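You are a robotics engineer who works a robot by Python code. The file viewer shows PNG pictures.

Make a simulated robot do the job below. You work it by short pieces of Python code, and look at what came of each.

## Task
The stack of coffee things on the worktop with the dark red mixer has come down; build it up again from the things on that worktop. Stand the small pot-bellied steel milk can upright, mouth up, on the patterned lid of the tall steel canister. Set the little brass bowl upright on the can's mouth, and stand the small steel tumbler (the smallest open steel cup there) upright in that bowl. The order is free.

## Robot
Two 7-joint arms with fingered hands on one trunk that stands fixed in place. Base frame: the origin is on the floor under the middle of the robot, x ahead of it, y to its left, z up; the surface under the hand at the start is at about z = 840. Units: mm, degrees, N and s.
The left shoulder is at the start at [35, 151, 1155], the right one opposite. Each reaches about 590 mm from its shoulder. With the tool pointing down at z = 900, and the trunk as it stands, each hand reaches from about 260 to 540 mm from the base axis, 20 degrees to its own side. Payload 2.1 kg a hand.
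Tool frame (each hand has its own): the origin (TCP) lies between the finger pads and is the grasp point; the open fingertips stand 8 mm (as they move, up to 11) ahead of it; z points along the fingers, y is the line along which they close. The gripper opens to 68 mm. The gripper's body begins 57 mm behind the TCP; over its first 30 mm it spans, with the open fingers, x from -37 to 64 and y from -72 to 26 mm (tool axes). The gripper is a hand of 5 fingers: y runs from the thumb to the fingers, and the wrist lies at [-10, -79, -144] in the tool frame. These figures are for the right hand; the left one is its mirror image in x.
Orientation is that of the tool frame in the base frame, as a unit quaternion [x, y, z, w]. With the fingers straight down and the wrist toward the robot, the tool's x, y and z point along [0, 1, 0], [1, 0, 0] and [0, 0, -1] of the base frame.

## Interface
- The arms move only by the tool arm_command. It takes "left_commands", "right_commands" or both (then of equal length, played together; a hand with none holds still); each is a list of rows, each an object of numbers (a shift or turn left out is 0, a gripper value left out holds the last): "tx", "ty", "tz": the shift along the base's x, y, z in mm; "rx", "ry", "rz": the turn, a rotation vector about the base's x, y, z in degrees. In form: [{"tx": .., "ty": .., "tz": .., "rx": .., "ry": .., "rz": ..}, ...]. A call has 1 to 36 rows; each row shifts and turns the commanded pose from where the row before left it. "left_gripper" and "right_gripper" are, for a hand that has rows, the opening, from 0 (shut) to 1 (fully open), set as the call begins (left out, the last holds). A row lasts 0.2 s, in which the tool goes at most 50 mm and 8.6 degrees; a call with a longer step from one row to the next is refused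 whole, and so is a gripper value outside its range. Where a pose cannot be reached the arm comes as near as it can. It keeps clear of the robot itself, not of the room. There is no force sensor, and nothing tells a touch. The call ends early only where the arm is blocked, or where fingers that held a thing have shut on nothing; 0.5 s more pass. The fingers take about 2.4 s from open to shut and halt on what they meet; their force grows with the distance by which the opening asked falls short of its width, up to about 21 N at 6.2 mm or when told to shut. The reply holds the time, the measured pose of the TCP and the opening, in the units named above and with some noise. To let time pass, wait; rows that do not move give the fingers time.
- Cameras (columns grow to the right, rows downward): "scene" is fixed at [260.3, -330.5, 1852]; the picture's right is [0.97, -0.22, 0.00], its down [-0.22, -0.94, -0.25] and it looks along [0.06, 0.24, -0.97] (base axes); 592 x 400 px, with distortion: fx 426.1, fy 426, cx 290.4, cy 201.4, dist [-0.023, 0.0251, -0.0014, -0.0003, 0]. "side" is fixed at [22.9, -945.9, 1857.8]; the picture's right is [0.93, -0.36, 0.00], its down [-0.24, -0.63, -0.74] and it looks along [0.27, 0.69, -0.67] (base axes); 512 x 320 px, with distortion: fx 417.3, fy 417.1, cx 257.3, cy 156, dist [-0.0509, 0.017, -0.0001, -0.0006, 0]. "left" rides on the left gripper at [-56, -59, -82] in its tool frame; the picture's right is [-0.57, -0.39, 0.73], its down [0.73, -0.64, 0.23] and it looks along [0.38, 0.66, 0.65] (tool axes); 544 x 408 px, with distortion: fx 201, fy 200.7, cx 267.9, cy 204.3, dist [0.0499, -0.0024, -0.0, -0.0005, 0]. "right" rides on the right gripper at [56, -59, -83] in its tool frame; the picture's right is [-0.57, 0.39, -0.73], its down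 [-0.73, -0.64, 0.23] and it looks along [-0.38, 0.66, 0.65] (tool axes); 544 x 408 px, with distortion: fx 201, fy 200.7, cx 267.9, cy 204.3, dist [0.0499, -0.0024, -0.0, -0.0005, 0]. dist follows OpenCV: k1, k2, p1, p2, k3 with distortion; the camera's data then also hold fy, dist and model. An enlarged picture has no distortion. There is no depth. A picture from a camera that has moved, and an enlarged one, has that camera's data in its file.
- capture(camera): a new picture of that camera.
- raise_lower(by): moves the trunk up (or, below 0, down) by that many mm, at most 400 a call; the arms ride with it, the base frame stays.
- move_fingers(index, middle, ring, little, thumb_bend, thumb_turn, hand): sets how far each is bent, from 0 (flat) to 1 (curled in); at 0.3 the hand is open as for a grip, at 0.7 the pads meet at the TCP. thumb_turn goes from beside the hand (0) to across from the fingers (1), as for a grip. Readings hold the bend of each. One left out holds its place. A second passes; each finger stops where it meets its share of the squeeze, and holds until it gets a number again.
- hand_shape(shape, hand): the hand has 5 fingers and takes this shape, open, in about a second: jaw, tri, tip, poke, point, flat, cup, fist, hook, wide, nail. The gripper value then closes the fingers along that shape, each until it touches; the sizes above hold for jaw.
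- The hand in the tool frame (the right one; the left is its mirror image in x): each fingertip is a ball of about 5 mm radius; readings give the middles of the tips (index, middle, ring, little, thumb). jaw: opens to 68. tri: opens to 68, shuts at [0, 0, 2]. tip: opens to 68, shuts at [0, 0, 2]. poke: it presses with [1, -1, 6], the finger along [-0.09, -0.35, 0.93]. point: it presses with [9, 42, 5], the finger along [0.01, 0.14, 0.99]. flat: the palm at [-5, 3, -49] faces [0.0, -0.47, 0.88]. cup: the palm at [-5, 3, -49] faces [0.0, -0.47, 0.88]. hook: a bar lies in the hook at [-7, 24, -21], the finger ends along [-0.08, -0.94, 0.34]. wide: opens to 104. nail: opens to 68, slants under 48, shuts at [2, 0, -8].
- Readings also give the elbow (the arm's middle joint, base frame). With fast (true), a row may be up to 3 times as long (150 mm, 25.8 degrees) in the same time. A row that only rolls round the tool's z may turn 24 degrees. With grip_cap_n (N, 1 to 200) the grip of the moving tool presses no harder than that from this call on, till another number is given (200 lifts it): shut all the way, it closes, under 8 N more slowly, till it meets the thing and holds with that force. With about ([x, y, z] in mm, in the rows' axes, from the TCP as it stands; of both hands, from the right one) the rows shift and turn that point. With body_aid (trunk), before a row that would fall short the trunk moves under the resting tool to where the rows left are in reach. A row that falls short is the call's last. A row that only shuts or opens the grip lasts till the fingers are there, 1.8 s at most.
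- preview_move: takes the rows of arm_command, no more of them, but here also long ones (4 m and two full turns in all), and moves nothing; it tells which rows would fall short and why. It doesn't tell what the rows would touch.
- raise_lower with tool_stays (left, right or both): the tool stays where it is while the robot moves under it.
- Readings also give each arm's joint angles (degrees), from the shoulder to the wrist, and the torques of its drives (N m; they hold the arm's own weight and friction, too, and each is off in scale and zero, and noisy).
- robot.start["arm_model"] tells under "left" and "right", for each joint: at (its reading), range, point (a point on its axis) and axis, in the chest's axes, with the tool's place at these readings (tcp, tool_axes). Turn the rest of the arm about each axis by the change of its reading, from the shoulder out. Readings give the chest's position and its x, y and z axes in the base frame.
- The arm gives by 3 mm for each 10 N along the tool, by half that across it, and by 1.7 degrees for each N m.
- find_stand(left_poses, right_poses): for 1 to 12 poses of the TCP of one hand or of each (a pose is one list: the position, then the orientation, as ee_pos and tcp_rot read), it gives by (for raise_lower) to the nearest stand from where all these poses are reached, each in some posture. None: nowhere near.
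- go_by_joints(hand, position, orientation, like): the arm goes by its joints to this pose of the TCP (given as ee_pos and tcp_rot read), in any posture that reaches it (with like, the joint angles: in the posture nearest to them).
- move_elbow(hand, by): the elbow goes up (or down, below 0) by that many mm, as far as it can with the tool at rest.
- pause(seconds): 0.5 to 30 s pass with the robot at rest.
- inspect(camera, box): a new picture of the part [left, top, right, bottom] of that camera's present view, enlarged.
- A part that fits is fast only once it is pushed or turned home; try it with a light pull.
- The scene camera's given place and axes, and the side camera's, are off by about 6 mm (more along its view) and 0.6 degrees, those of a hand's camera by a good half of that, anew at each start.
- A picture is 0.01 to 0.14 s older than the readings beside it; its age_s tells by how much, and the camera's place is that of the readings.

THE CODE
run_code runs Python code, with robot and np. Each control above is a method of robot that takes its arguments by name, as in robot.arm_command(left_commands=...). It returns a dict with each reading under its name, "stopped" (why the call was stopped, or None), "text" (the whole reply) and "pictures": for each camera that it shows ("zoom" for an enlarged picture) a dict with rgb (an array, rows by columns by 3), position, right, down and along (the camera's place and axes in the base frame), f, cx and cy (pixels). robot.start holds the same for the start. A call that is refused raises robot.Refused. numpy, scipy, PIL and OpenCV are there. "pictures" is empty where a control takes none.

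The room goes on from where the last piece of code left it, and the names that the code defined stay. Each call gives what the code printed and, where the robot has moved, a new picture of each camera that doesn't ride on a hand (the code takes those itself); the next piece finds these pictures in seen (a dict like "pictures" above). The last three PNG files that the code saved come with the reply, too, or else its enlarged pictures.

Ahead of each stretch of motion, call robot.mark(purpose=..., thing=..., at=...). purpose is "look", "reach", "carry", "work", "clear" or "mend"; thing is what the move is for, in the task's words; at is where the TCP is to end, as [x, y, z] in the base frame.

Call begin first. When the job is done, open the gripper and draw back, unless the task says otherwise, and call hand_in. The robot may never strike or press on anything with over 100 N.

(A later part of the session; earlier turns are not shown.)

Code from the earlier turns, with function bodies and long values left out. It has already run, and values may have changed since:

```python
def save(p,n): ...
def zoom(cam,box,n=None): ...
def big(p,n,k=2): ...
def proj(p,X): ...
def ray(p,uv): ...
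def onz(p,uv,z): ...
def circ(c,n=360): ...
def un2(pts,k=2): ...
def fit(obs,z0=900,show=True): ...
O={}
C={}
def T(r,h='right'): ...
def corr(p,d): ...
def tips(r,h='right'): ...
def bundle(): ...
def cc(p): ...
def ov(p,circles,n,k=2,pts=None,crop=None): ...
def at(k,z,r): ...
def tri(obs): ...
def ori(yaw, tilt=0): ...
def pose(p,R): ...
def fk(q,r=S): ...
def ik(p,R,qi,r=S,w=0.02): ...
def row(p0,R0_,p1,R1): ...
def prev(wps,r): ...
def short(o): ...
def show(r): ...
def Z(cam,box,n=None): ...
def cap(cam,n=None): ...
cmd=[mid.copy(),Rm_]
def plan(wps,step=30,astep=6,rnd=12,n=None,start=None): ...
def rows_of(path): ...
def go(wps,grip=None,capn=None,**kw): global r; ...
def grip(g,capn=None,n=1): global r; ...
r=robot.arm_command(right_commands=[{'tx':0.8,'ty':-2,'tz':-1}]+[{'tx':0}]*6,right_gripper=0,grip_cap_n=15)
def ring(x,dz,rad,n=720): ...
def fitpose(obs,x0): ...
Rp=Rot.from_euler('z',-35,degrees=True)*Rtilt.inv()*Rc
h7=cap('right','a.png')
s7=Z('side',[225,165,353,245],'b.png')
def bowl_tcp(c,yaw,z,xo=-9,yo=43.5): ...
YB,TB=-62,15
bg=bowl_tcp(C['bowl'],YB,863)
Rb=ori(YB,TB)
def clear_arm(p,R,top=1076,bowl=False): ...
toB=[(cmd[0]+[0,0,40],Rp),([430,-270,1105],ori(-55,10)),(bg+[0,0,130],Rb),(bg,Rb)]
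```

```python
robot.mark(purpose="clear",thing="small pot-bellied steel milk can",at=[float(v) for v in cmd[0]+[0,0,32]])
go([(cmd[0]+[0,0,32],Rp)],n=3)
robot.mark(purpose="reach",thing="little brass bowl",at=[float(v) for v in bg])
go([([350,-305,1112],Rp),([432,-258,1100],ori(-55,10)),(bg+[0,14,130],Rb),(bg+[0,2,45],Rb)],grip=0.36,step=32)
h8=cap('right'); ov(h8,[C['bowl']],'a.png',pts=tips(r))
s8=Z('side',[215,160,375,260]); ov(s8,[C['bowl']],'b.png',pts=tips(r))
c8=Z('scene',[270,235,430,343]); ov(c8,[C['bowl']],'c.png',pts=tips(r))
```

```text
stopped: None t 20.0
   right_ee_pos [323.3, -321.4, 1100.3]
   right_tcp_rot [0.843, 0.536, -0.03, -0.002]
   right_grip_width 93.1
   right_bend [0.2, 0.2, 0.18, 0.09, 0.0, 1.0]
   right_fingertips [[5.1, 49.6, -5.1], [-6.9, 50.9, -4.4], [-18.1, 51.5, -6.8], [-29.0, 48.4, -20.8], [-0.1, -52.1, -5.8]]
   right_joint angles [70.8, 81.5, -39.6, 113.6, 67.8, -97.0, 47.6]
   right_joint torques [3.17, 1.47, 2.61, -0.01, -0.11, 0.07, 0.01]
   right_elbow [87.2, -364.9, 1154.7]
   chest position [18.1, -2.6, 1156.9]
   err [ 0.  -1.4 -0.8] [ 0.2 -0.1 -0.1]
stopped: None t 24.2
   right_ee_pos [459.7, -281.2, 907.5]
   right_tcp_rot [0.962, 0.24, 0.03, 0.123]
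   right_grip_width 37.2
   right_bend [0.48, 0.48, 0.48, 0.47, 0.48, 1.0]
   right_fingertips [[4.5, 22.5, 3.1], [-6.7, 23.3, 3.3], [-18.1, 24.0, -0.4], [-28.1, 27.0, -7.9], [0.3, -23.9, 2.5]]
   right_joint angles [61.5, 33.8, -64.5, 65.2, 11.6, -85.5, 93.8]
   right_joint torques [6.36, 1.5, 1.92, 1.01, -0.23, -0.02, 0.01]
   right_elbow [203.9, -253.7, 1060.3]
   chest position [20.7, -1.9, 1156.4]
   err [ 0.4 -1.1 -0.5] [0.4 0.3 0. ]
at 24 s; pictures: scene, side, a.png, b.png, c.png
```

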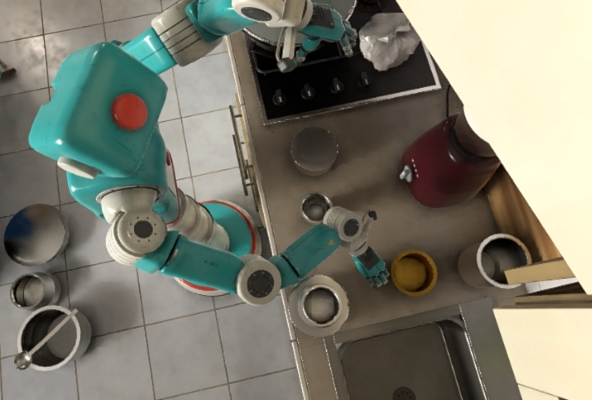

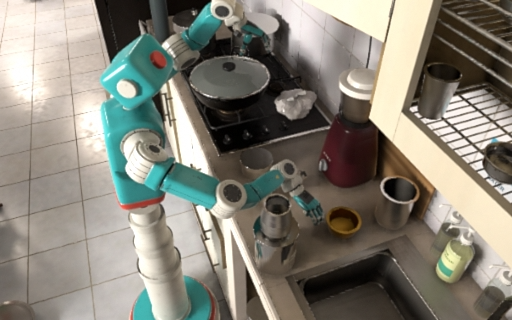

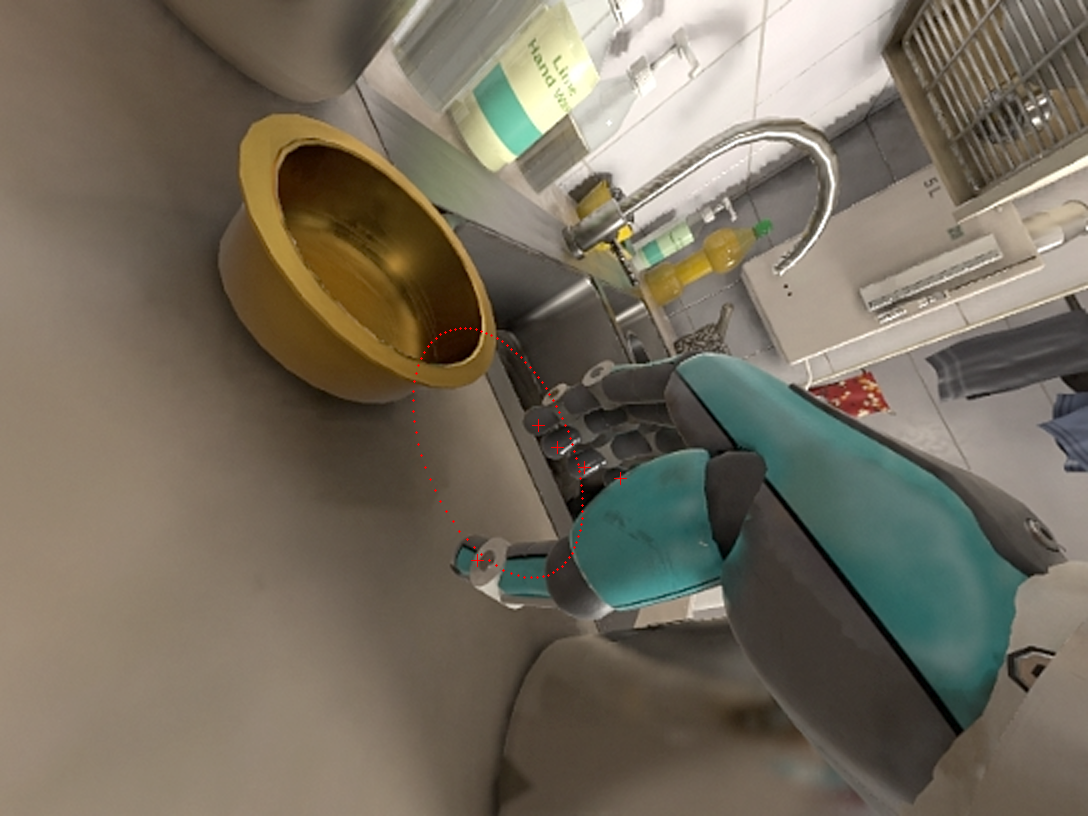

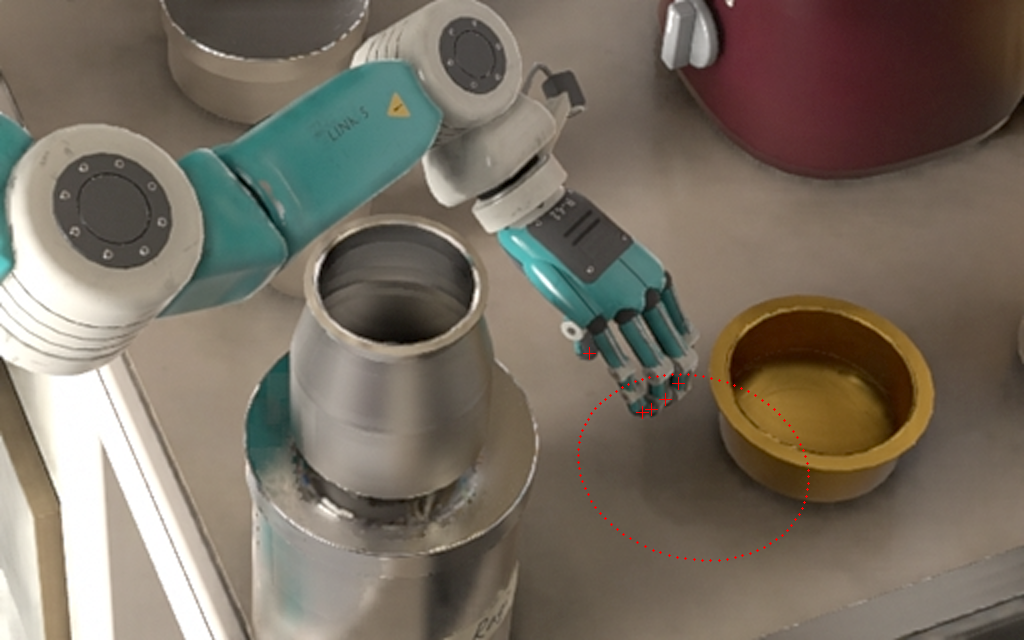

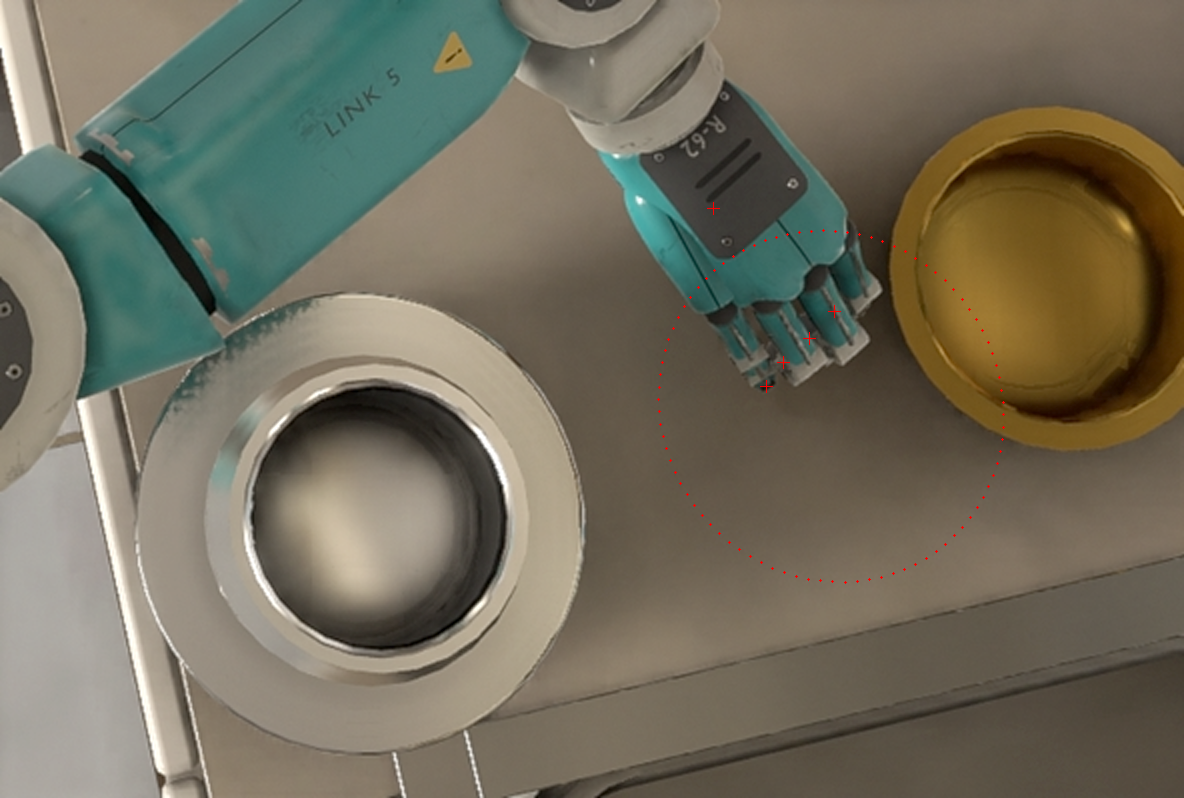

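```python
print(r['text'][-900:])
c9=Z('scene',[355,233,475,314],'a.png')
s9=Z('side',[296,190,392,250],'b.png')
h9=cap('right','c.png')
```

```text
6, -0.4], [27.9, 36.7, -11.7], [-0.1, -40.2, 1.1]]
left_joint angles: [130.1, -7.1, -43.9, 31.9, 48.1, -111.8, 30.2]
left_joint torques: [4.84, 0.94, 0.92, -0.09, -0.1, 0.04, 0.07]
left_elbow: [195.9, 106.3, 1299.7]
right_ee_pos: [459.7, -281.2, 907.5]
right_tcp_rot: [0.962, 0.24, 0.03, 0.123]
right_grip_width: 37.2
right_shape: wide
right_bend: [0.48, 0.48, 0.48, 0.47, 0.48, 1.0]
right_fingertips: [[4.5, 22.5, 3.1], [-6.7, 23.3, 3.3], [-18.1, 24.0, -0.4], [-28.1, 27.0, -7.9], [0.3, -23.9, 2.5]]
right_joint angles: [61.5, 33.8, -64.5, 65.2, 11.6, -85.5, 93.8]
right_joint torques: [6.36, 1.5, 1.92, 1.01, -0.23, -0.02, 0.01]
right_elbow: [203.9, -253.7, 1060.3]
right joints allow a turn about the tool's z of: [30.0, -80.0]
trunk travel left (down, up): [-395.0, 509.0]
chest position: [20.7, -1.9, 1156.4]
chest axes: [[0.9976, 0.0001, -0.0698], [0.0, 1.0, 0.0013], [0.0698, -0.0013, 0.9976]]
at 24 s; pictures: a.png, b.png, c.png
```

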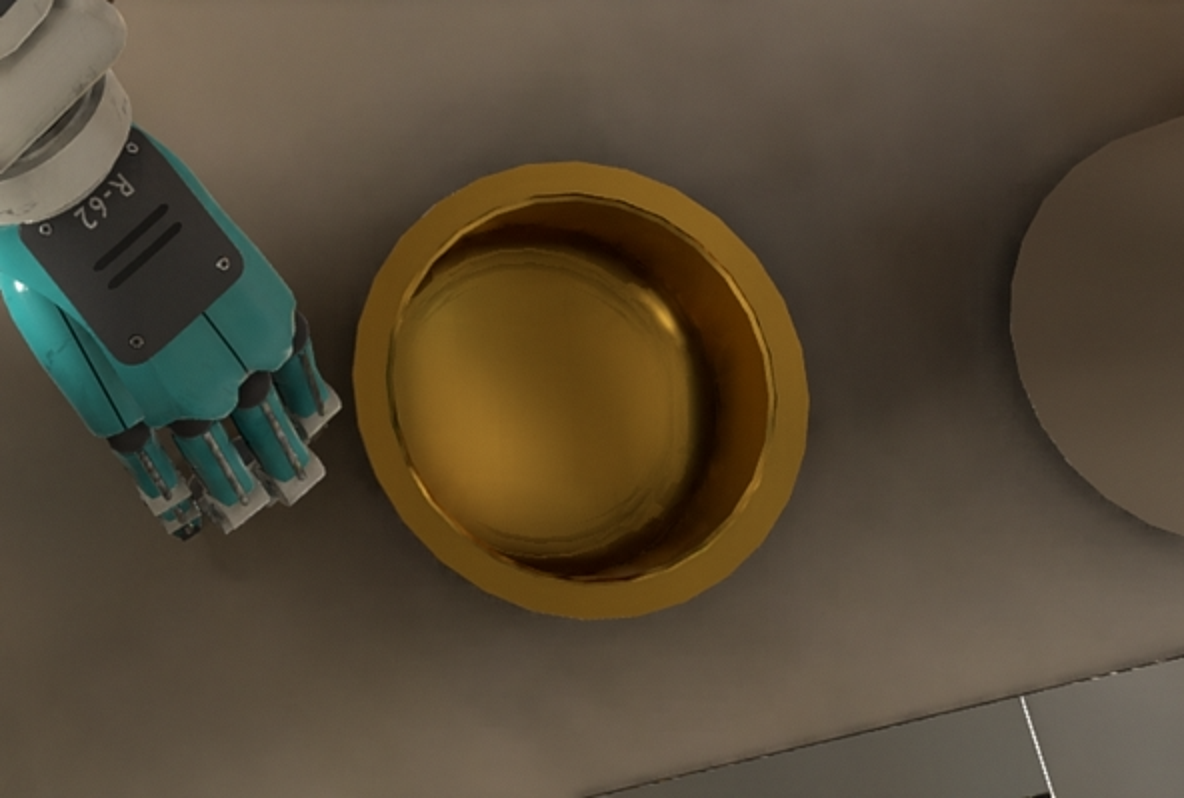

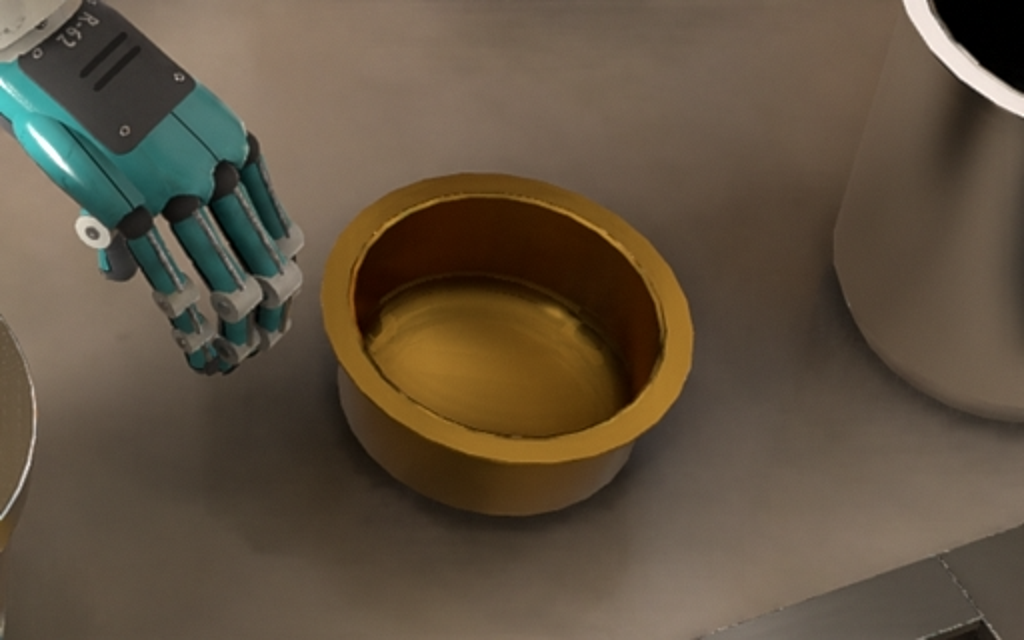

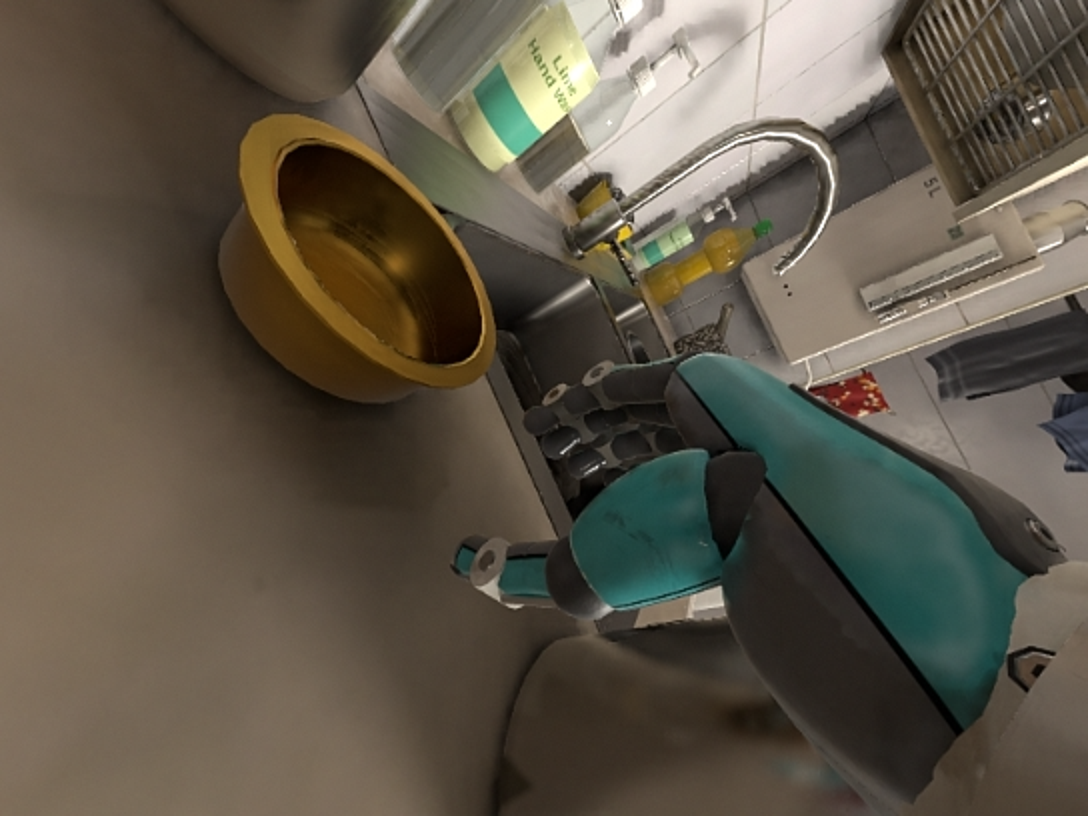

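```python
O['bowl2']=[(c9,un2([(353,380),(570,161),(809,395),(592,620),(415,222),(745,550)])),(s9,un2([(321,295),(478,173),(693,335),(530,463)])),(h9,un2([(239,165),(285,114),(496,340),(445,388),(300,295),(425,195)]))]
C['bowl2']=np.array([545,-305,884,52.])
O['can2']=[(c8,un2([(229,520),(378,365),(528,518),(380,672)])),(s8,un2([(304,283),(396,215),(487,285),(397,356)])),(h7,un2([(437,510),(530,388),(611,488),(470,420),(585,420)]))]
C['can2']=np.array([318,-327,1074,36.])
D=bundle()
for pts in ([(390,380),(570,196),(769,392),(590,579)],):
    X=onz(cc(c9),un2(pts),C['bowl2'][2]); print('inner r',np.linalg.norm(X[:,:2]-C['bowl2'][:2],axis=1))
for yaw in (-25,-30,-35,-40,-45,-50):
    for tilt in (15,22,30):
        g=bowl_tcp(C['bowl2'],yaw,863); Rg=ori(yaw,tilt); w=g+Rg.apply([-10,-79,-144])
        print(yaw,tilt,np.round(w),int(np.linalg.norm(w-[36,-152,1155])),clear_arm(g,Rg),short(prev([(g+[0,0,45],Rg),(g,Rg)],r))[:150])
```

```text
scene [-0.4  -6.05  8.47 -0.01 -0.06 -0.31]
side [-1.54 -5.06  2.95 -0.29  0.26 -0.13]
right [-0.54  0.22 -1.75 -0.07 -0.09 -0.2 ]
left [-4.09  0.48 -4.87 -0.18 -0.1   0.07]
can [407.2 -16.2 988.3  36. ] [0.4 0.4 0.7 0.1]
tum [ 367.5 -115.9  915.9   36.7] [0.4 0.4 0.8 0.1]
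lid [ 318.3 -326.3  978.8   60.5] [0.4 0.4 0.9 0.1]
bowl [ 471.2 -324.9  883.5   52. ] [0.5 0.5 1.1 0.2]
tin [400.1  30.1 892.6  55.6] [0.5 0.5 0.9 0.2]
bowl2 [ 549.7 -303.6  883.9   51.6] [0.4 0.6 0.7 0.2]
can2 [ 316.6 -326.6 1073.9   35.9] [0.4 0.5 0.7 0.2]
spot [315.6 114.8 840.8]
hob [296.5 136.6 844.7]
rms 0.8064304126125117
inner r [43.29174836 43.6761621  43.28921639 43.09681728]
-25 15 [ 407. -238.  982.] 418 [4, 3, 4, 7] every row is in reach
-25 22 [ 395. -232.  967.] 412 [0, -4, -4, 0] every row is in reach
-25 30 [ 383. -227.  948.] 410 [1, -3, -6, -3] every row is in reach
-30 15 [ 413. -226.  982.] 421 [20, 20, 20, 20] every row is in reach
-30 22 [ 401. -219.  967.] 416 [12, 9, 9, 13] every row is in reach
-30 30 [ 390. -213.  948.] 414 [15, 10, 8, 10] every row is in reach
-35 15 [ 420. -214.  982.] 426 [31, 31, 31, 31] every row is in reach
-35 22 [ 409. -207.  967.] 421 [31, 31, 31, 31] every row is in reach
-35 30 [ 398. -199.  948.] 419 [30, 28, 28, 29] every row is in reach
-40 15 [ 429. -203.  982.] 432 [41, 41, 41, 41] right hand would fall short: row 2 (row 2: the arm is stretched; short by 17.0 mm and 0.0 degrees; the last pose is in reach with the trunk moved by -
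-40 22 [ 418. -195.  967.] 428 [42, 42, 42, 42] right hand would fall short: row 2 (row 2: the arm is stretched; short by 6.0 mm and 0.0 degrees; the last pose is in reach with the trunk moved by -1
-40 30 [ 408. -186.  948.] 427 [45, 45, 45, 45] right hand would fall short: row 2 (row 2: the arm is stretched; short by 7.0 mm and 0.0 degrees; the last pose is in reach with the trunk moved by -1
-45 15 [ 438. -193.  982.] 439 [51, 51, 51, 51] right hand would fall short: row 2 (row 2: the arm is stretched; short by 39.0 mm and 0.0 degrees; the last pose is in reach with the trunk moved by -
-45 22 [ 428. -184.  967.] 436 [52, 52, 52, 52] right hand would fall short: row 2 (row 2: the arm is stretched; short by 27.0 mm and 0.0 degrees; the last pose is in reach with the trunk moved by -
-45 30 [ 419. -174.  948.] 435 [55, 55, 55, 55] right hand would fall short: row 2 (row 2: the arm is stretched; short by 23.0 mm and 0.0 degrees; the last pose is in reach with the trunk moved by -
-50 15 [ 448. -184.  982.] 448 [59, 59, 59, 59] right hand would fall short: row 1, 2 (row 1: the arm is stretched; short by 11.0 mm and 2.0 degrees; the last pose is in reach with the trunk moved b
-50 22 [ 439. -174.  967.] 445 [61, 61, 61, 61] right hand would fall short: row 1, 2 (row 1: the arm is stretched; short by 5.0 mm and 1.0 degrees; the last pose is in reach with the trunk moved by
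-50 30 [ 431. -163.  948.] 445 [65, 65, 65, 65] right hand would fall short: row 2 (row 2: the arm is stretched; short by 46.0 mm and 0.0 degrees; the last pose is in reach with the trunk moved by -
at 24 s; pictures: scene, side
```

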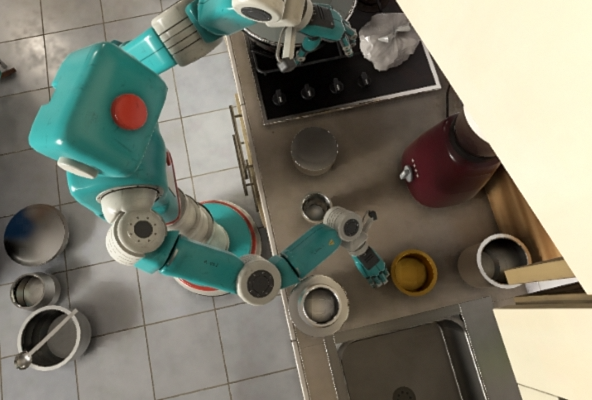

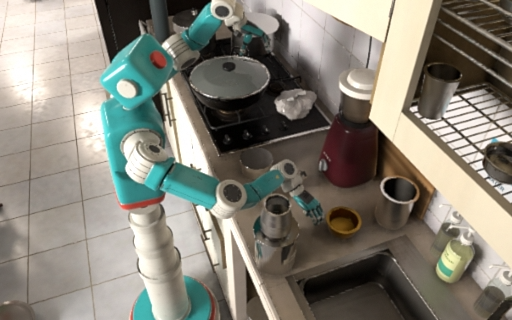

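```python
YB,TB=-35,19
bg=bowl_tcp(C['bowl2'],YB,863); Rb=ori(YB,TB); print(bg)
toB=[(bg+[0,0,42],ori(-40,TB)),(bg,Rb)]
qq=np.array(r['right_joint angles'])
for a,b in plan(toB,step=18,rnd=4):
    qq,e=ik(a,b,qq,r); print(np.round(a),clear_arm(a,b),np.round(qq),round(e,1))
print(short(robot.preview_move(right_commands=rows_of(plan(toB,step=18,rnd=4)))))
a,b,P,_=fk(np.array(r['right_joint angles']),r); print(a,np.round(P))
```

```text
[ 519.244617  -271.2921819  863.       ]
[ 463. -280.  908.] [39, 30, 21, 26] [ 62.  33. -65.  62.  11. -83.  93.] 0.0
[ 471. -278.  907.] [39, 30, 21, 26] [ 62.  32. -66.  60.  11. -79.  91.] 0.0
[ 482. -277.  907.] [39, 31, 22, 26] [ 63.  31. -66.  57.  10. -74.  89.] 0.0
[ 495. -275.  906.] [38, 31, 24, 27] [ 64.  30. -67.  53.  10. -67.  86.] 0.0
[ 508. -273.  906.] [39, 32, 26, 29] [ 65.  28. -68.  47.  10. -60.  83.] 0.0
[ 519. -271.  902.] [38, 34, 30, 32] [ 66.  26. -68.  41.  10. -53.  80.] 0.0
[ 519. -271.  888.] [34, 32, 34, 36] [ 65.  24. -69.  36.   9. -47.  80.] 0.0
[ 519. -271.  876.] [31, 30, 31, 33] [ 65.  21. -70.  30.   9. -42.  80.] 0.0
[ 519. -271.  867.] [33, 33, 33, 33] [ 65.  18. -70.  23.   8. -37.  80.] 0.0
[ 519. -271.  863.] [31, 31, 31, 31] [ 65.  15. -70.  16.   8. -33.  79.] 0.1
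every row is in reach
[ 456.84103551 -279.20220016  910.5540163 ] [[  37.  -91. 1155.]
 [  37. -151. 1155.]
 [  83. -187. 1126.]
 [ 207. -253. 1061.]
 [ 273. -245. 1043.]
 [ 395. -184. 1029.]
 [ 415. -222.  995.]]
at 24 s; pictures: scene, side
```

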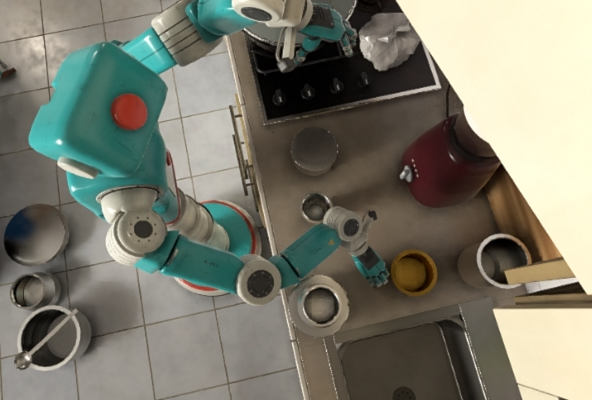

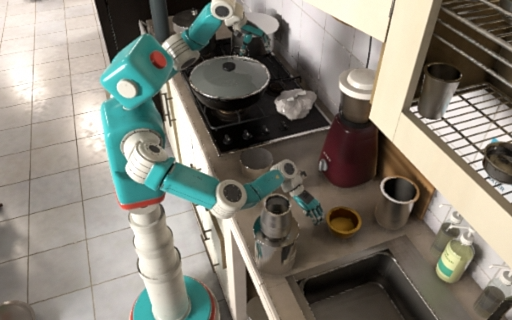

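```python
YB=-34; bg=bowl_tcp(C['bowl2'],YB,863.5); Rb=ori(YB,TB)
robot.mark(purpose="reach",thing="little brass bowl",at=[float(v) for v in bg])
go([(bg+[0,0,42],ori(-38,TB)),(bg,Rb)],step=18,rnd=4)
h10=cap('right'); ov(h10,[C['bowl2']],'a.png',pts=tips(r))
s10=Z('side',[235,170,395,270]); ov(s10,[C['bowl2'],C['can2']],'b.png',pts=tips(r))
c10=Z('scene',[280,225,450,340]); ov(c10,[C['bowl2'],C['can2']],'c.png',pts=tips(r))
```

```text
stopped: None t 26.8
   right_ee_pos [519.6, -272.0, 862.8]
   right_tcp_rot [0.871, 0.464, 0.078, 0.144]
   right_grip_width 37.2
   right_bend [0.48, 0.48, 0.48, 0.47, 0.48, 1.0]
   right_fingertips [[4.5, 22.5, 3.1], [-6.7, 23.3, 3.3], [-18.1, 24.0, -0.4], [-28.1, 27.0, -7.9], [0.3, -23.9, 2.5]]
   right_joint angles [63.1, 20.6, -68.0, 27.4, 6.8, -37.1, 79.5]
   right_joint torques [6.5, 0.81, 0.88, 0.91, -0.15, -0.02, 0.03]
   right_elbow [221.4, -205.5, 1054.6]
   chest position [20.8, -1.8, 1156.4]
   err [ 0.9 -0.2 -0.7] [0.2 0.1 0.1]
at 27 s; pictures: scene, side, a.png, b.png, c.png
```

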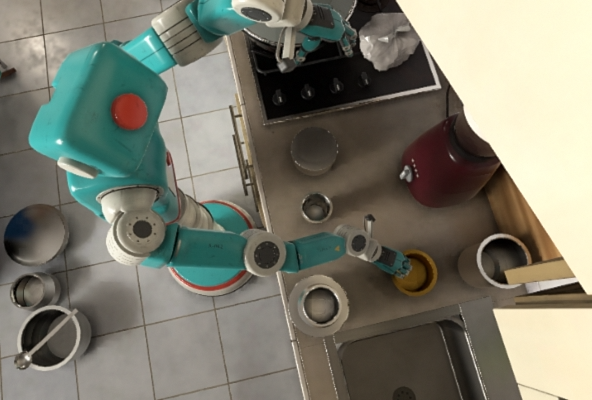

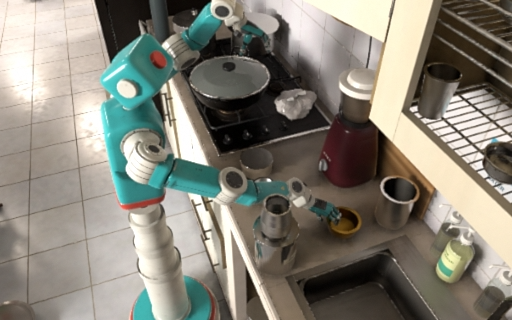

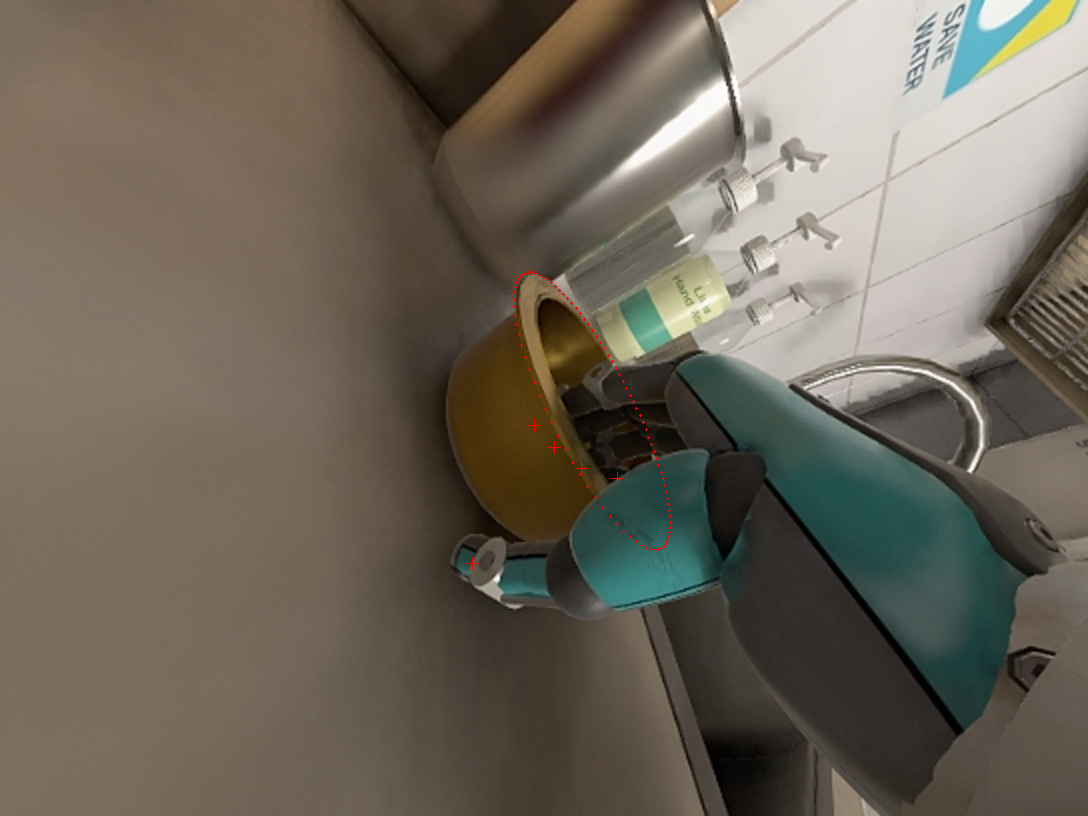

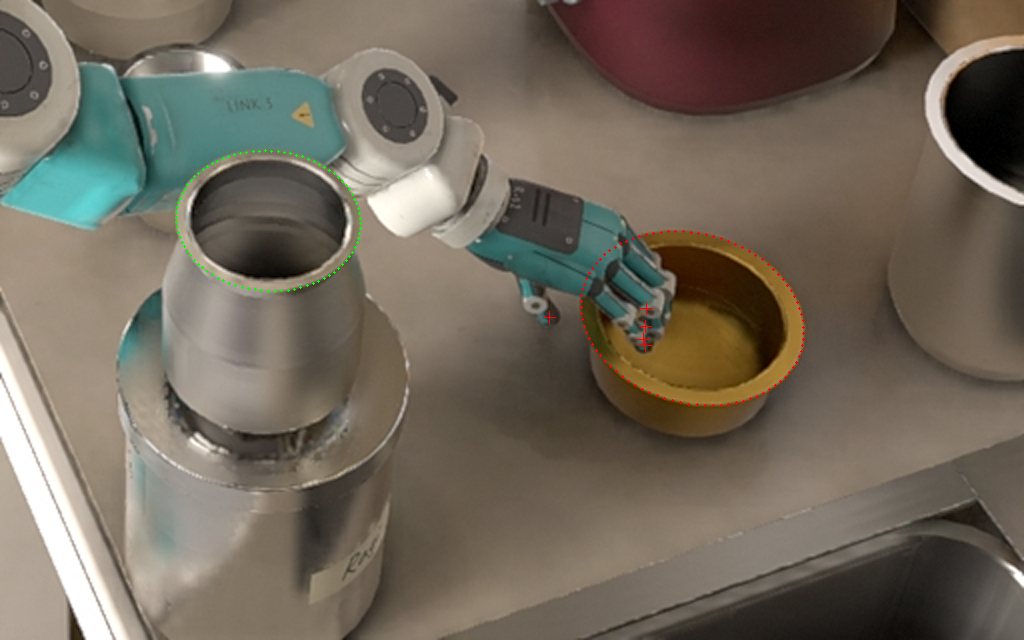

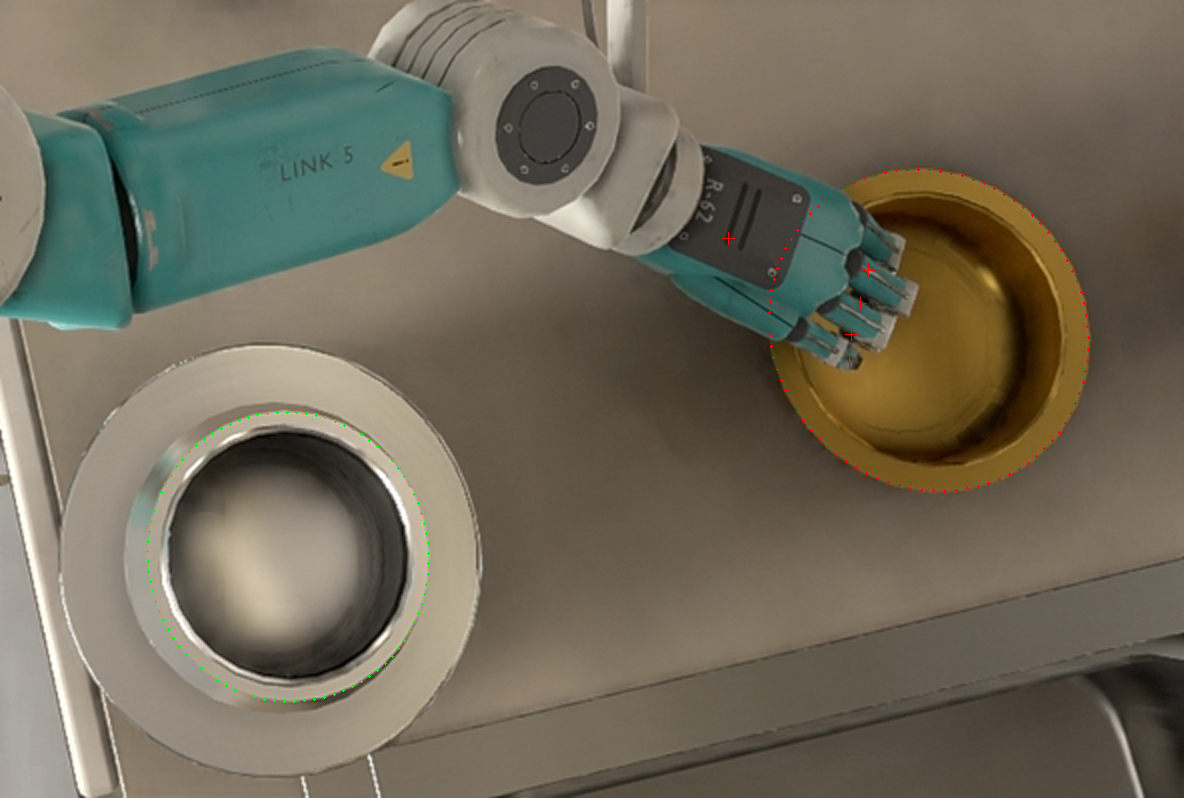

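```python
grip(0,capn=200)
h11=cap('right'); ov(h11,[C['bowl2']],'a.png',pts=tips(r))
s11=Z('side',[296,190,392,250]); ov(s11,[C['bowl2']],'b.png',pts=tips(r))
c11=Z('scene',[355,233,475,314]); ov(c11,[C['bowl2']],'c.png',pts=tips(r))
r_bg=r
```

```text
stopped: None t 29.3
   right_ee_pos [520.1, -271.9, 863.0]
   right_tcp_rot [0.871, 0.463, 0.077, 0.145]
   right_grip_width 0.2
   right_bend [0.67, 0.72, 0.73, 0.71, 0.71, 0.99]
   right_fingertips [[3.5, 3.1, 3.0], [-5.3, 1.5, 1.0], [-17.7, -3.9, -0.1], [-27.8, 3.9, -9.0], [3.6, -3.2, 0.4]]
   right_joint angles [63.4, 20.1, -68.0, 26.5, 6.9, -36.7, 79.2]
   right_joint torques [6.65, 0.68, 0.98, 0.6, -0.13, 0.1, 0.01]
   right_elbow [222.6, -202.9, 1053.4]
   chest position [20.9, -1.8, 1156.4]
at 29 s; pictures: scene, side, a.png, b.png, c.png
```

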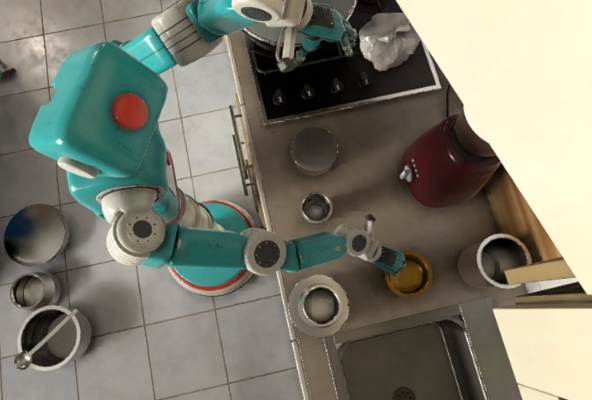

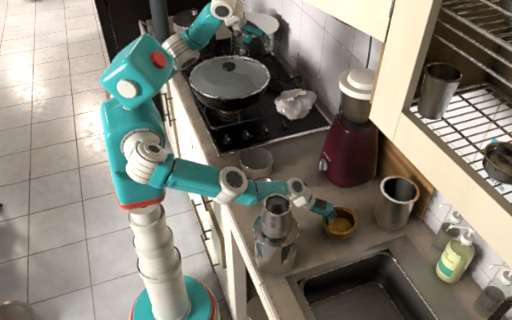

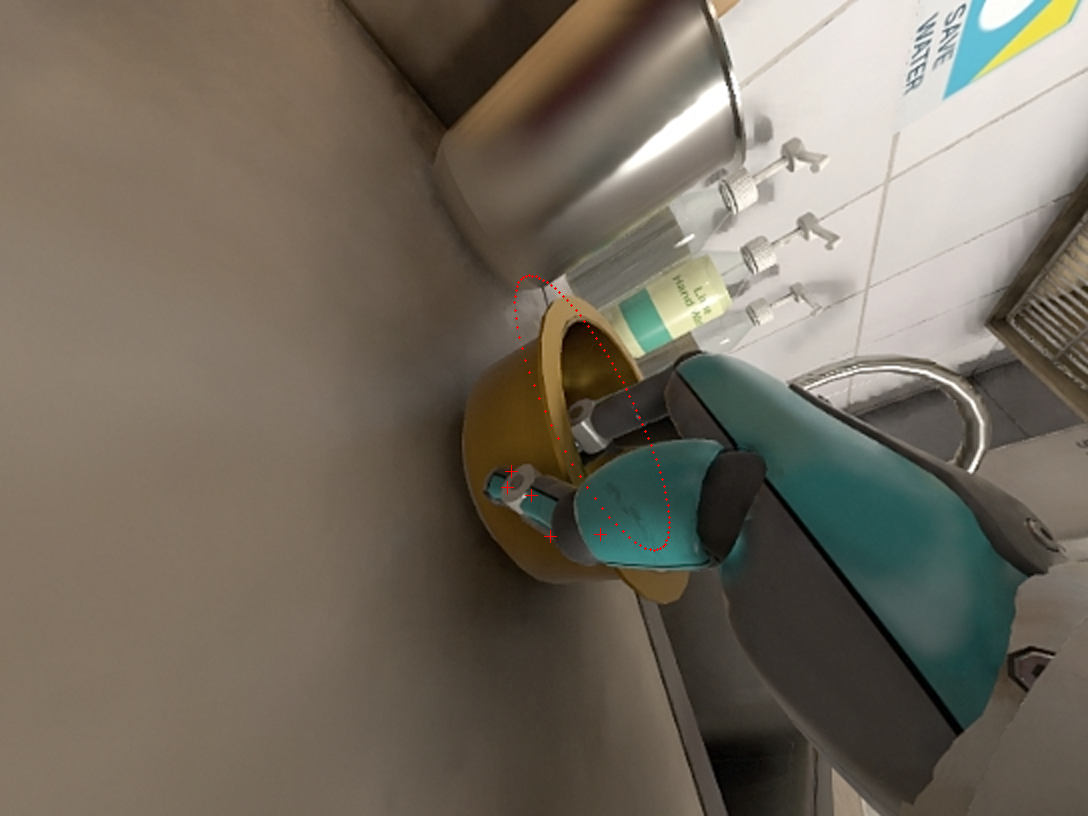

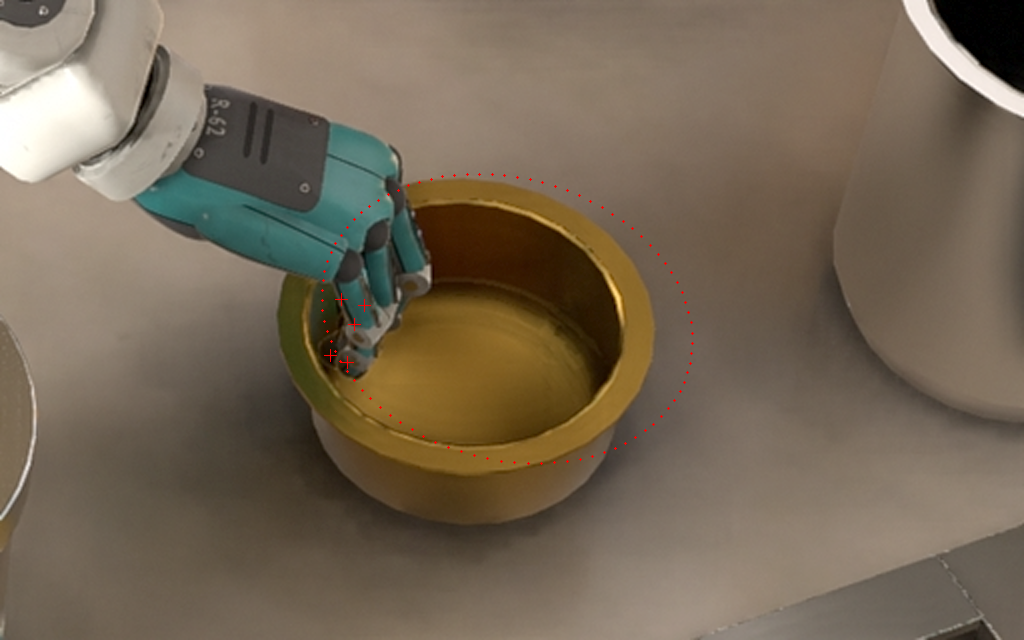

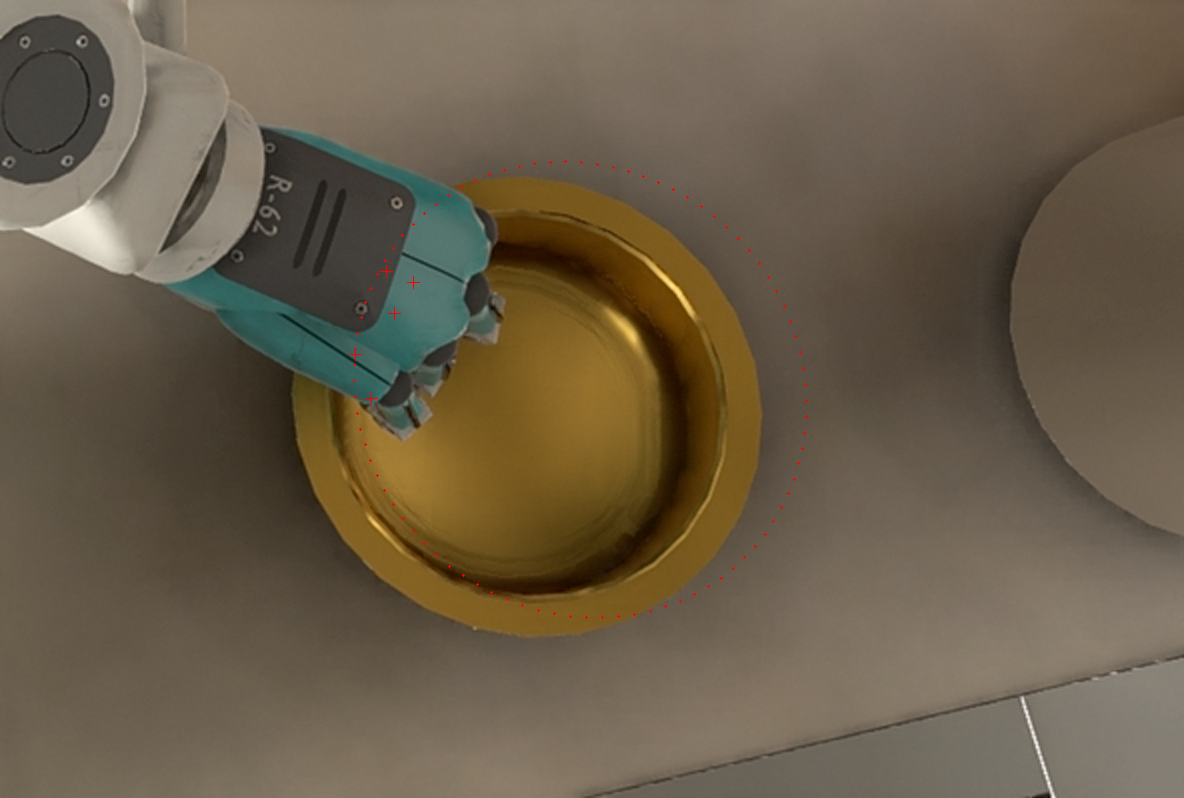

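```python
robot.mark(purpose="carry",thing="little brass bowl",at=[295.,-297.,1096.])
go([(cmd[0]+[0,4,40],Rb)],n=6)
h12=cap('right','a.png')
s12=Z('side',[296,185,392,245],'b.png')
c12=Z('scene',[355,233,475,314],'c.png')
```

```text
stopped: None t 31.5
   right_ee_pos [518.9, -267.8, 903.2]
   right_tcp_rot [0.871, 0.463, 0.078, 0.144]
   right_grip_width 0.2
   right_bend [0.67, 0.72, 0.73, 0.71, 0.71, 0.99]
   right_fingertips [[3.5, 3.1, 3.0], [-5.8, 1.2, 1.9], [-17.8, -2.0, -1.4], [-28.0, 2.7, -7.4], [2.1, -4.1, 1.9]]
   right_joint angles [65.4, 30.5, -70.5, 49.4, 12.5, -50.8, 77.9]
   right_joint torques [6.66, 0.68, 1.71, 0.64, -0.29, 0.09, 0.04]
   right_elbow [214.7, -240.2, 1067.1]
   chest position [20.3, -1.7, 1156.6]
   err [ 0.2  0.  -0.3] [0.2 0.  0. ]
at 32 s; pictures: scene, side, a.png, b.png, c.png
```

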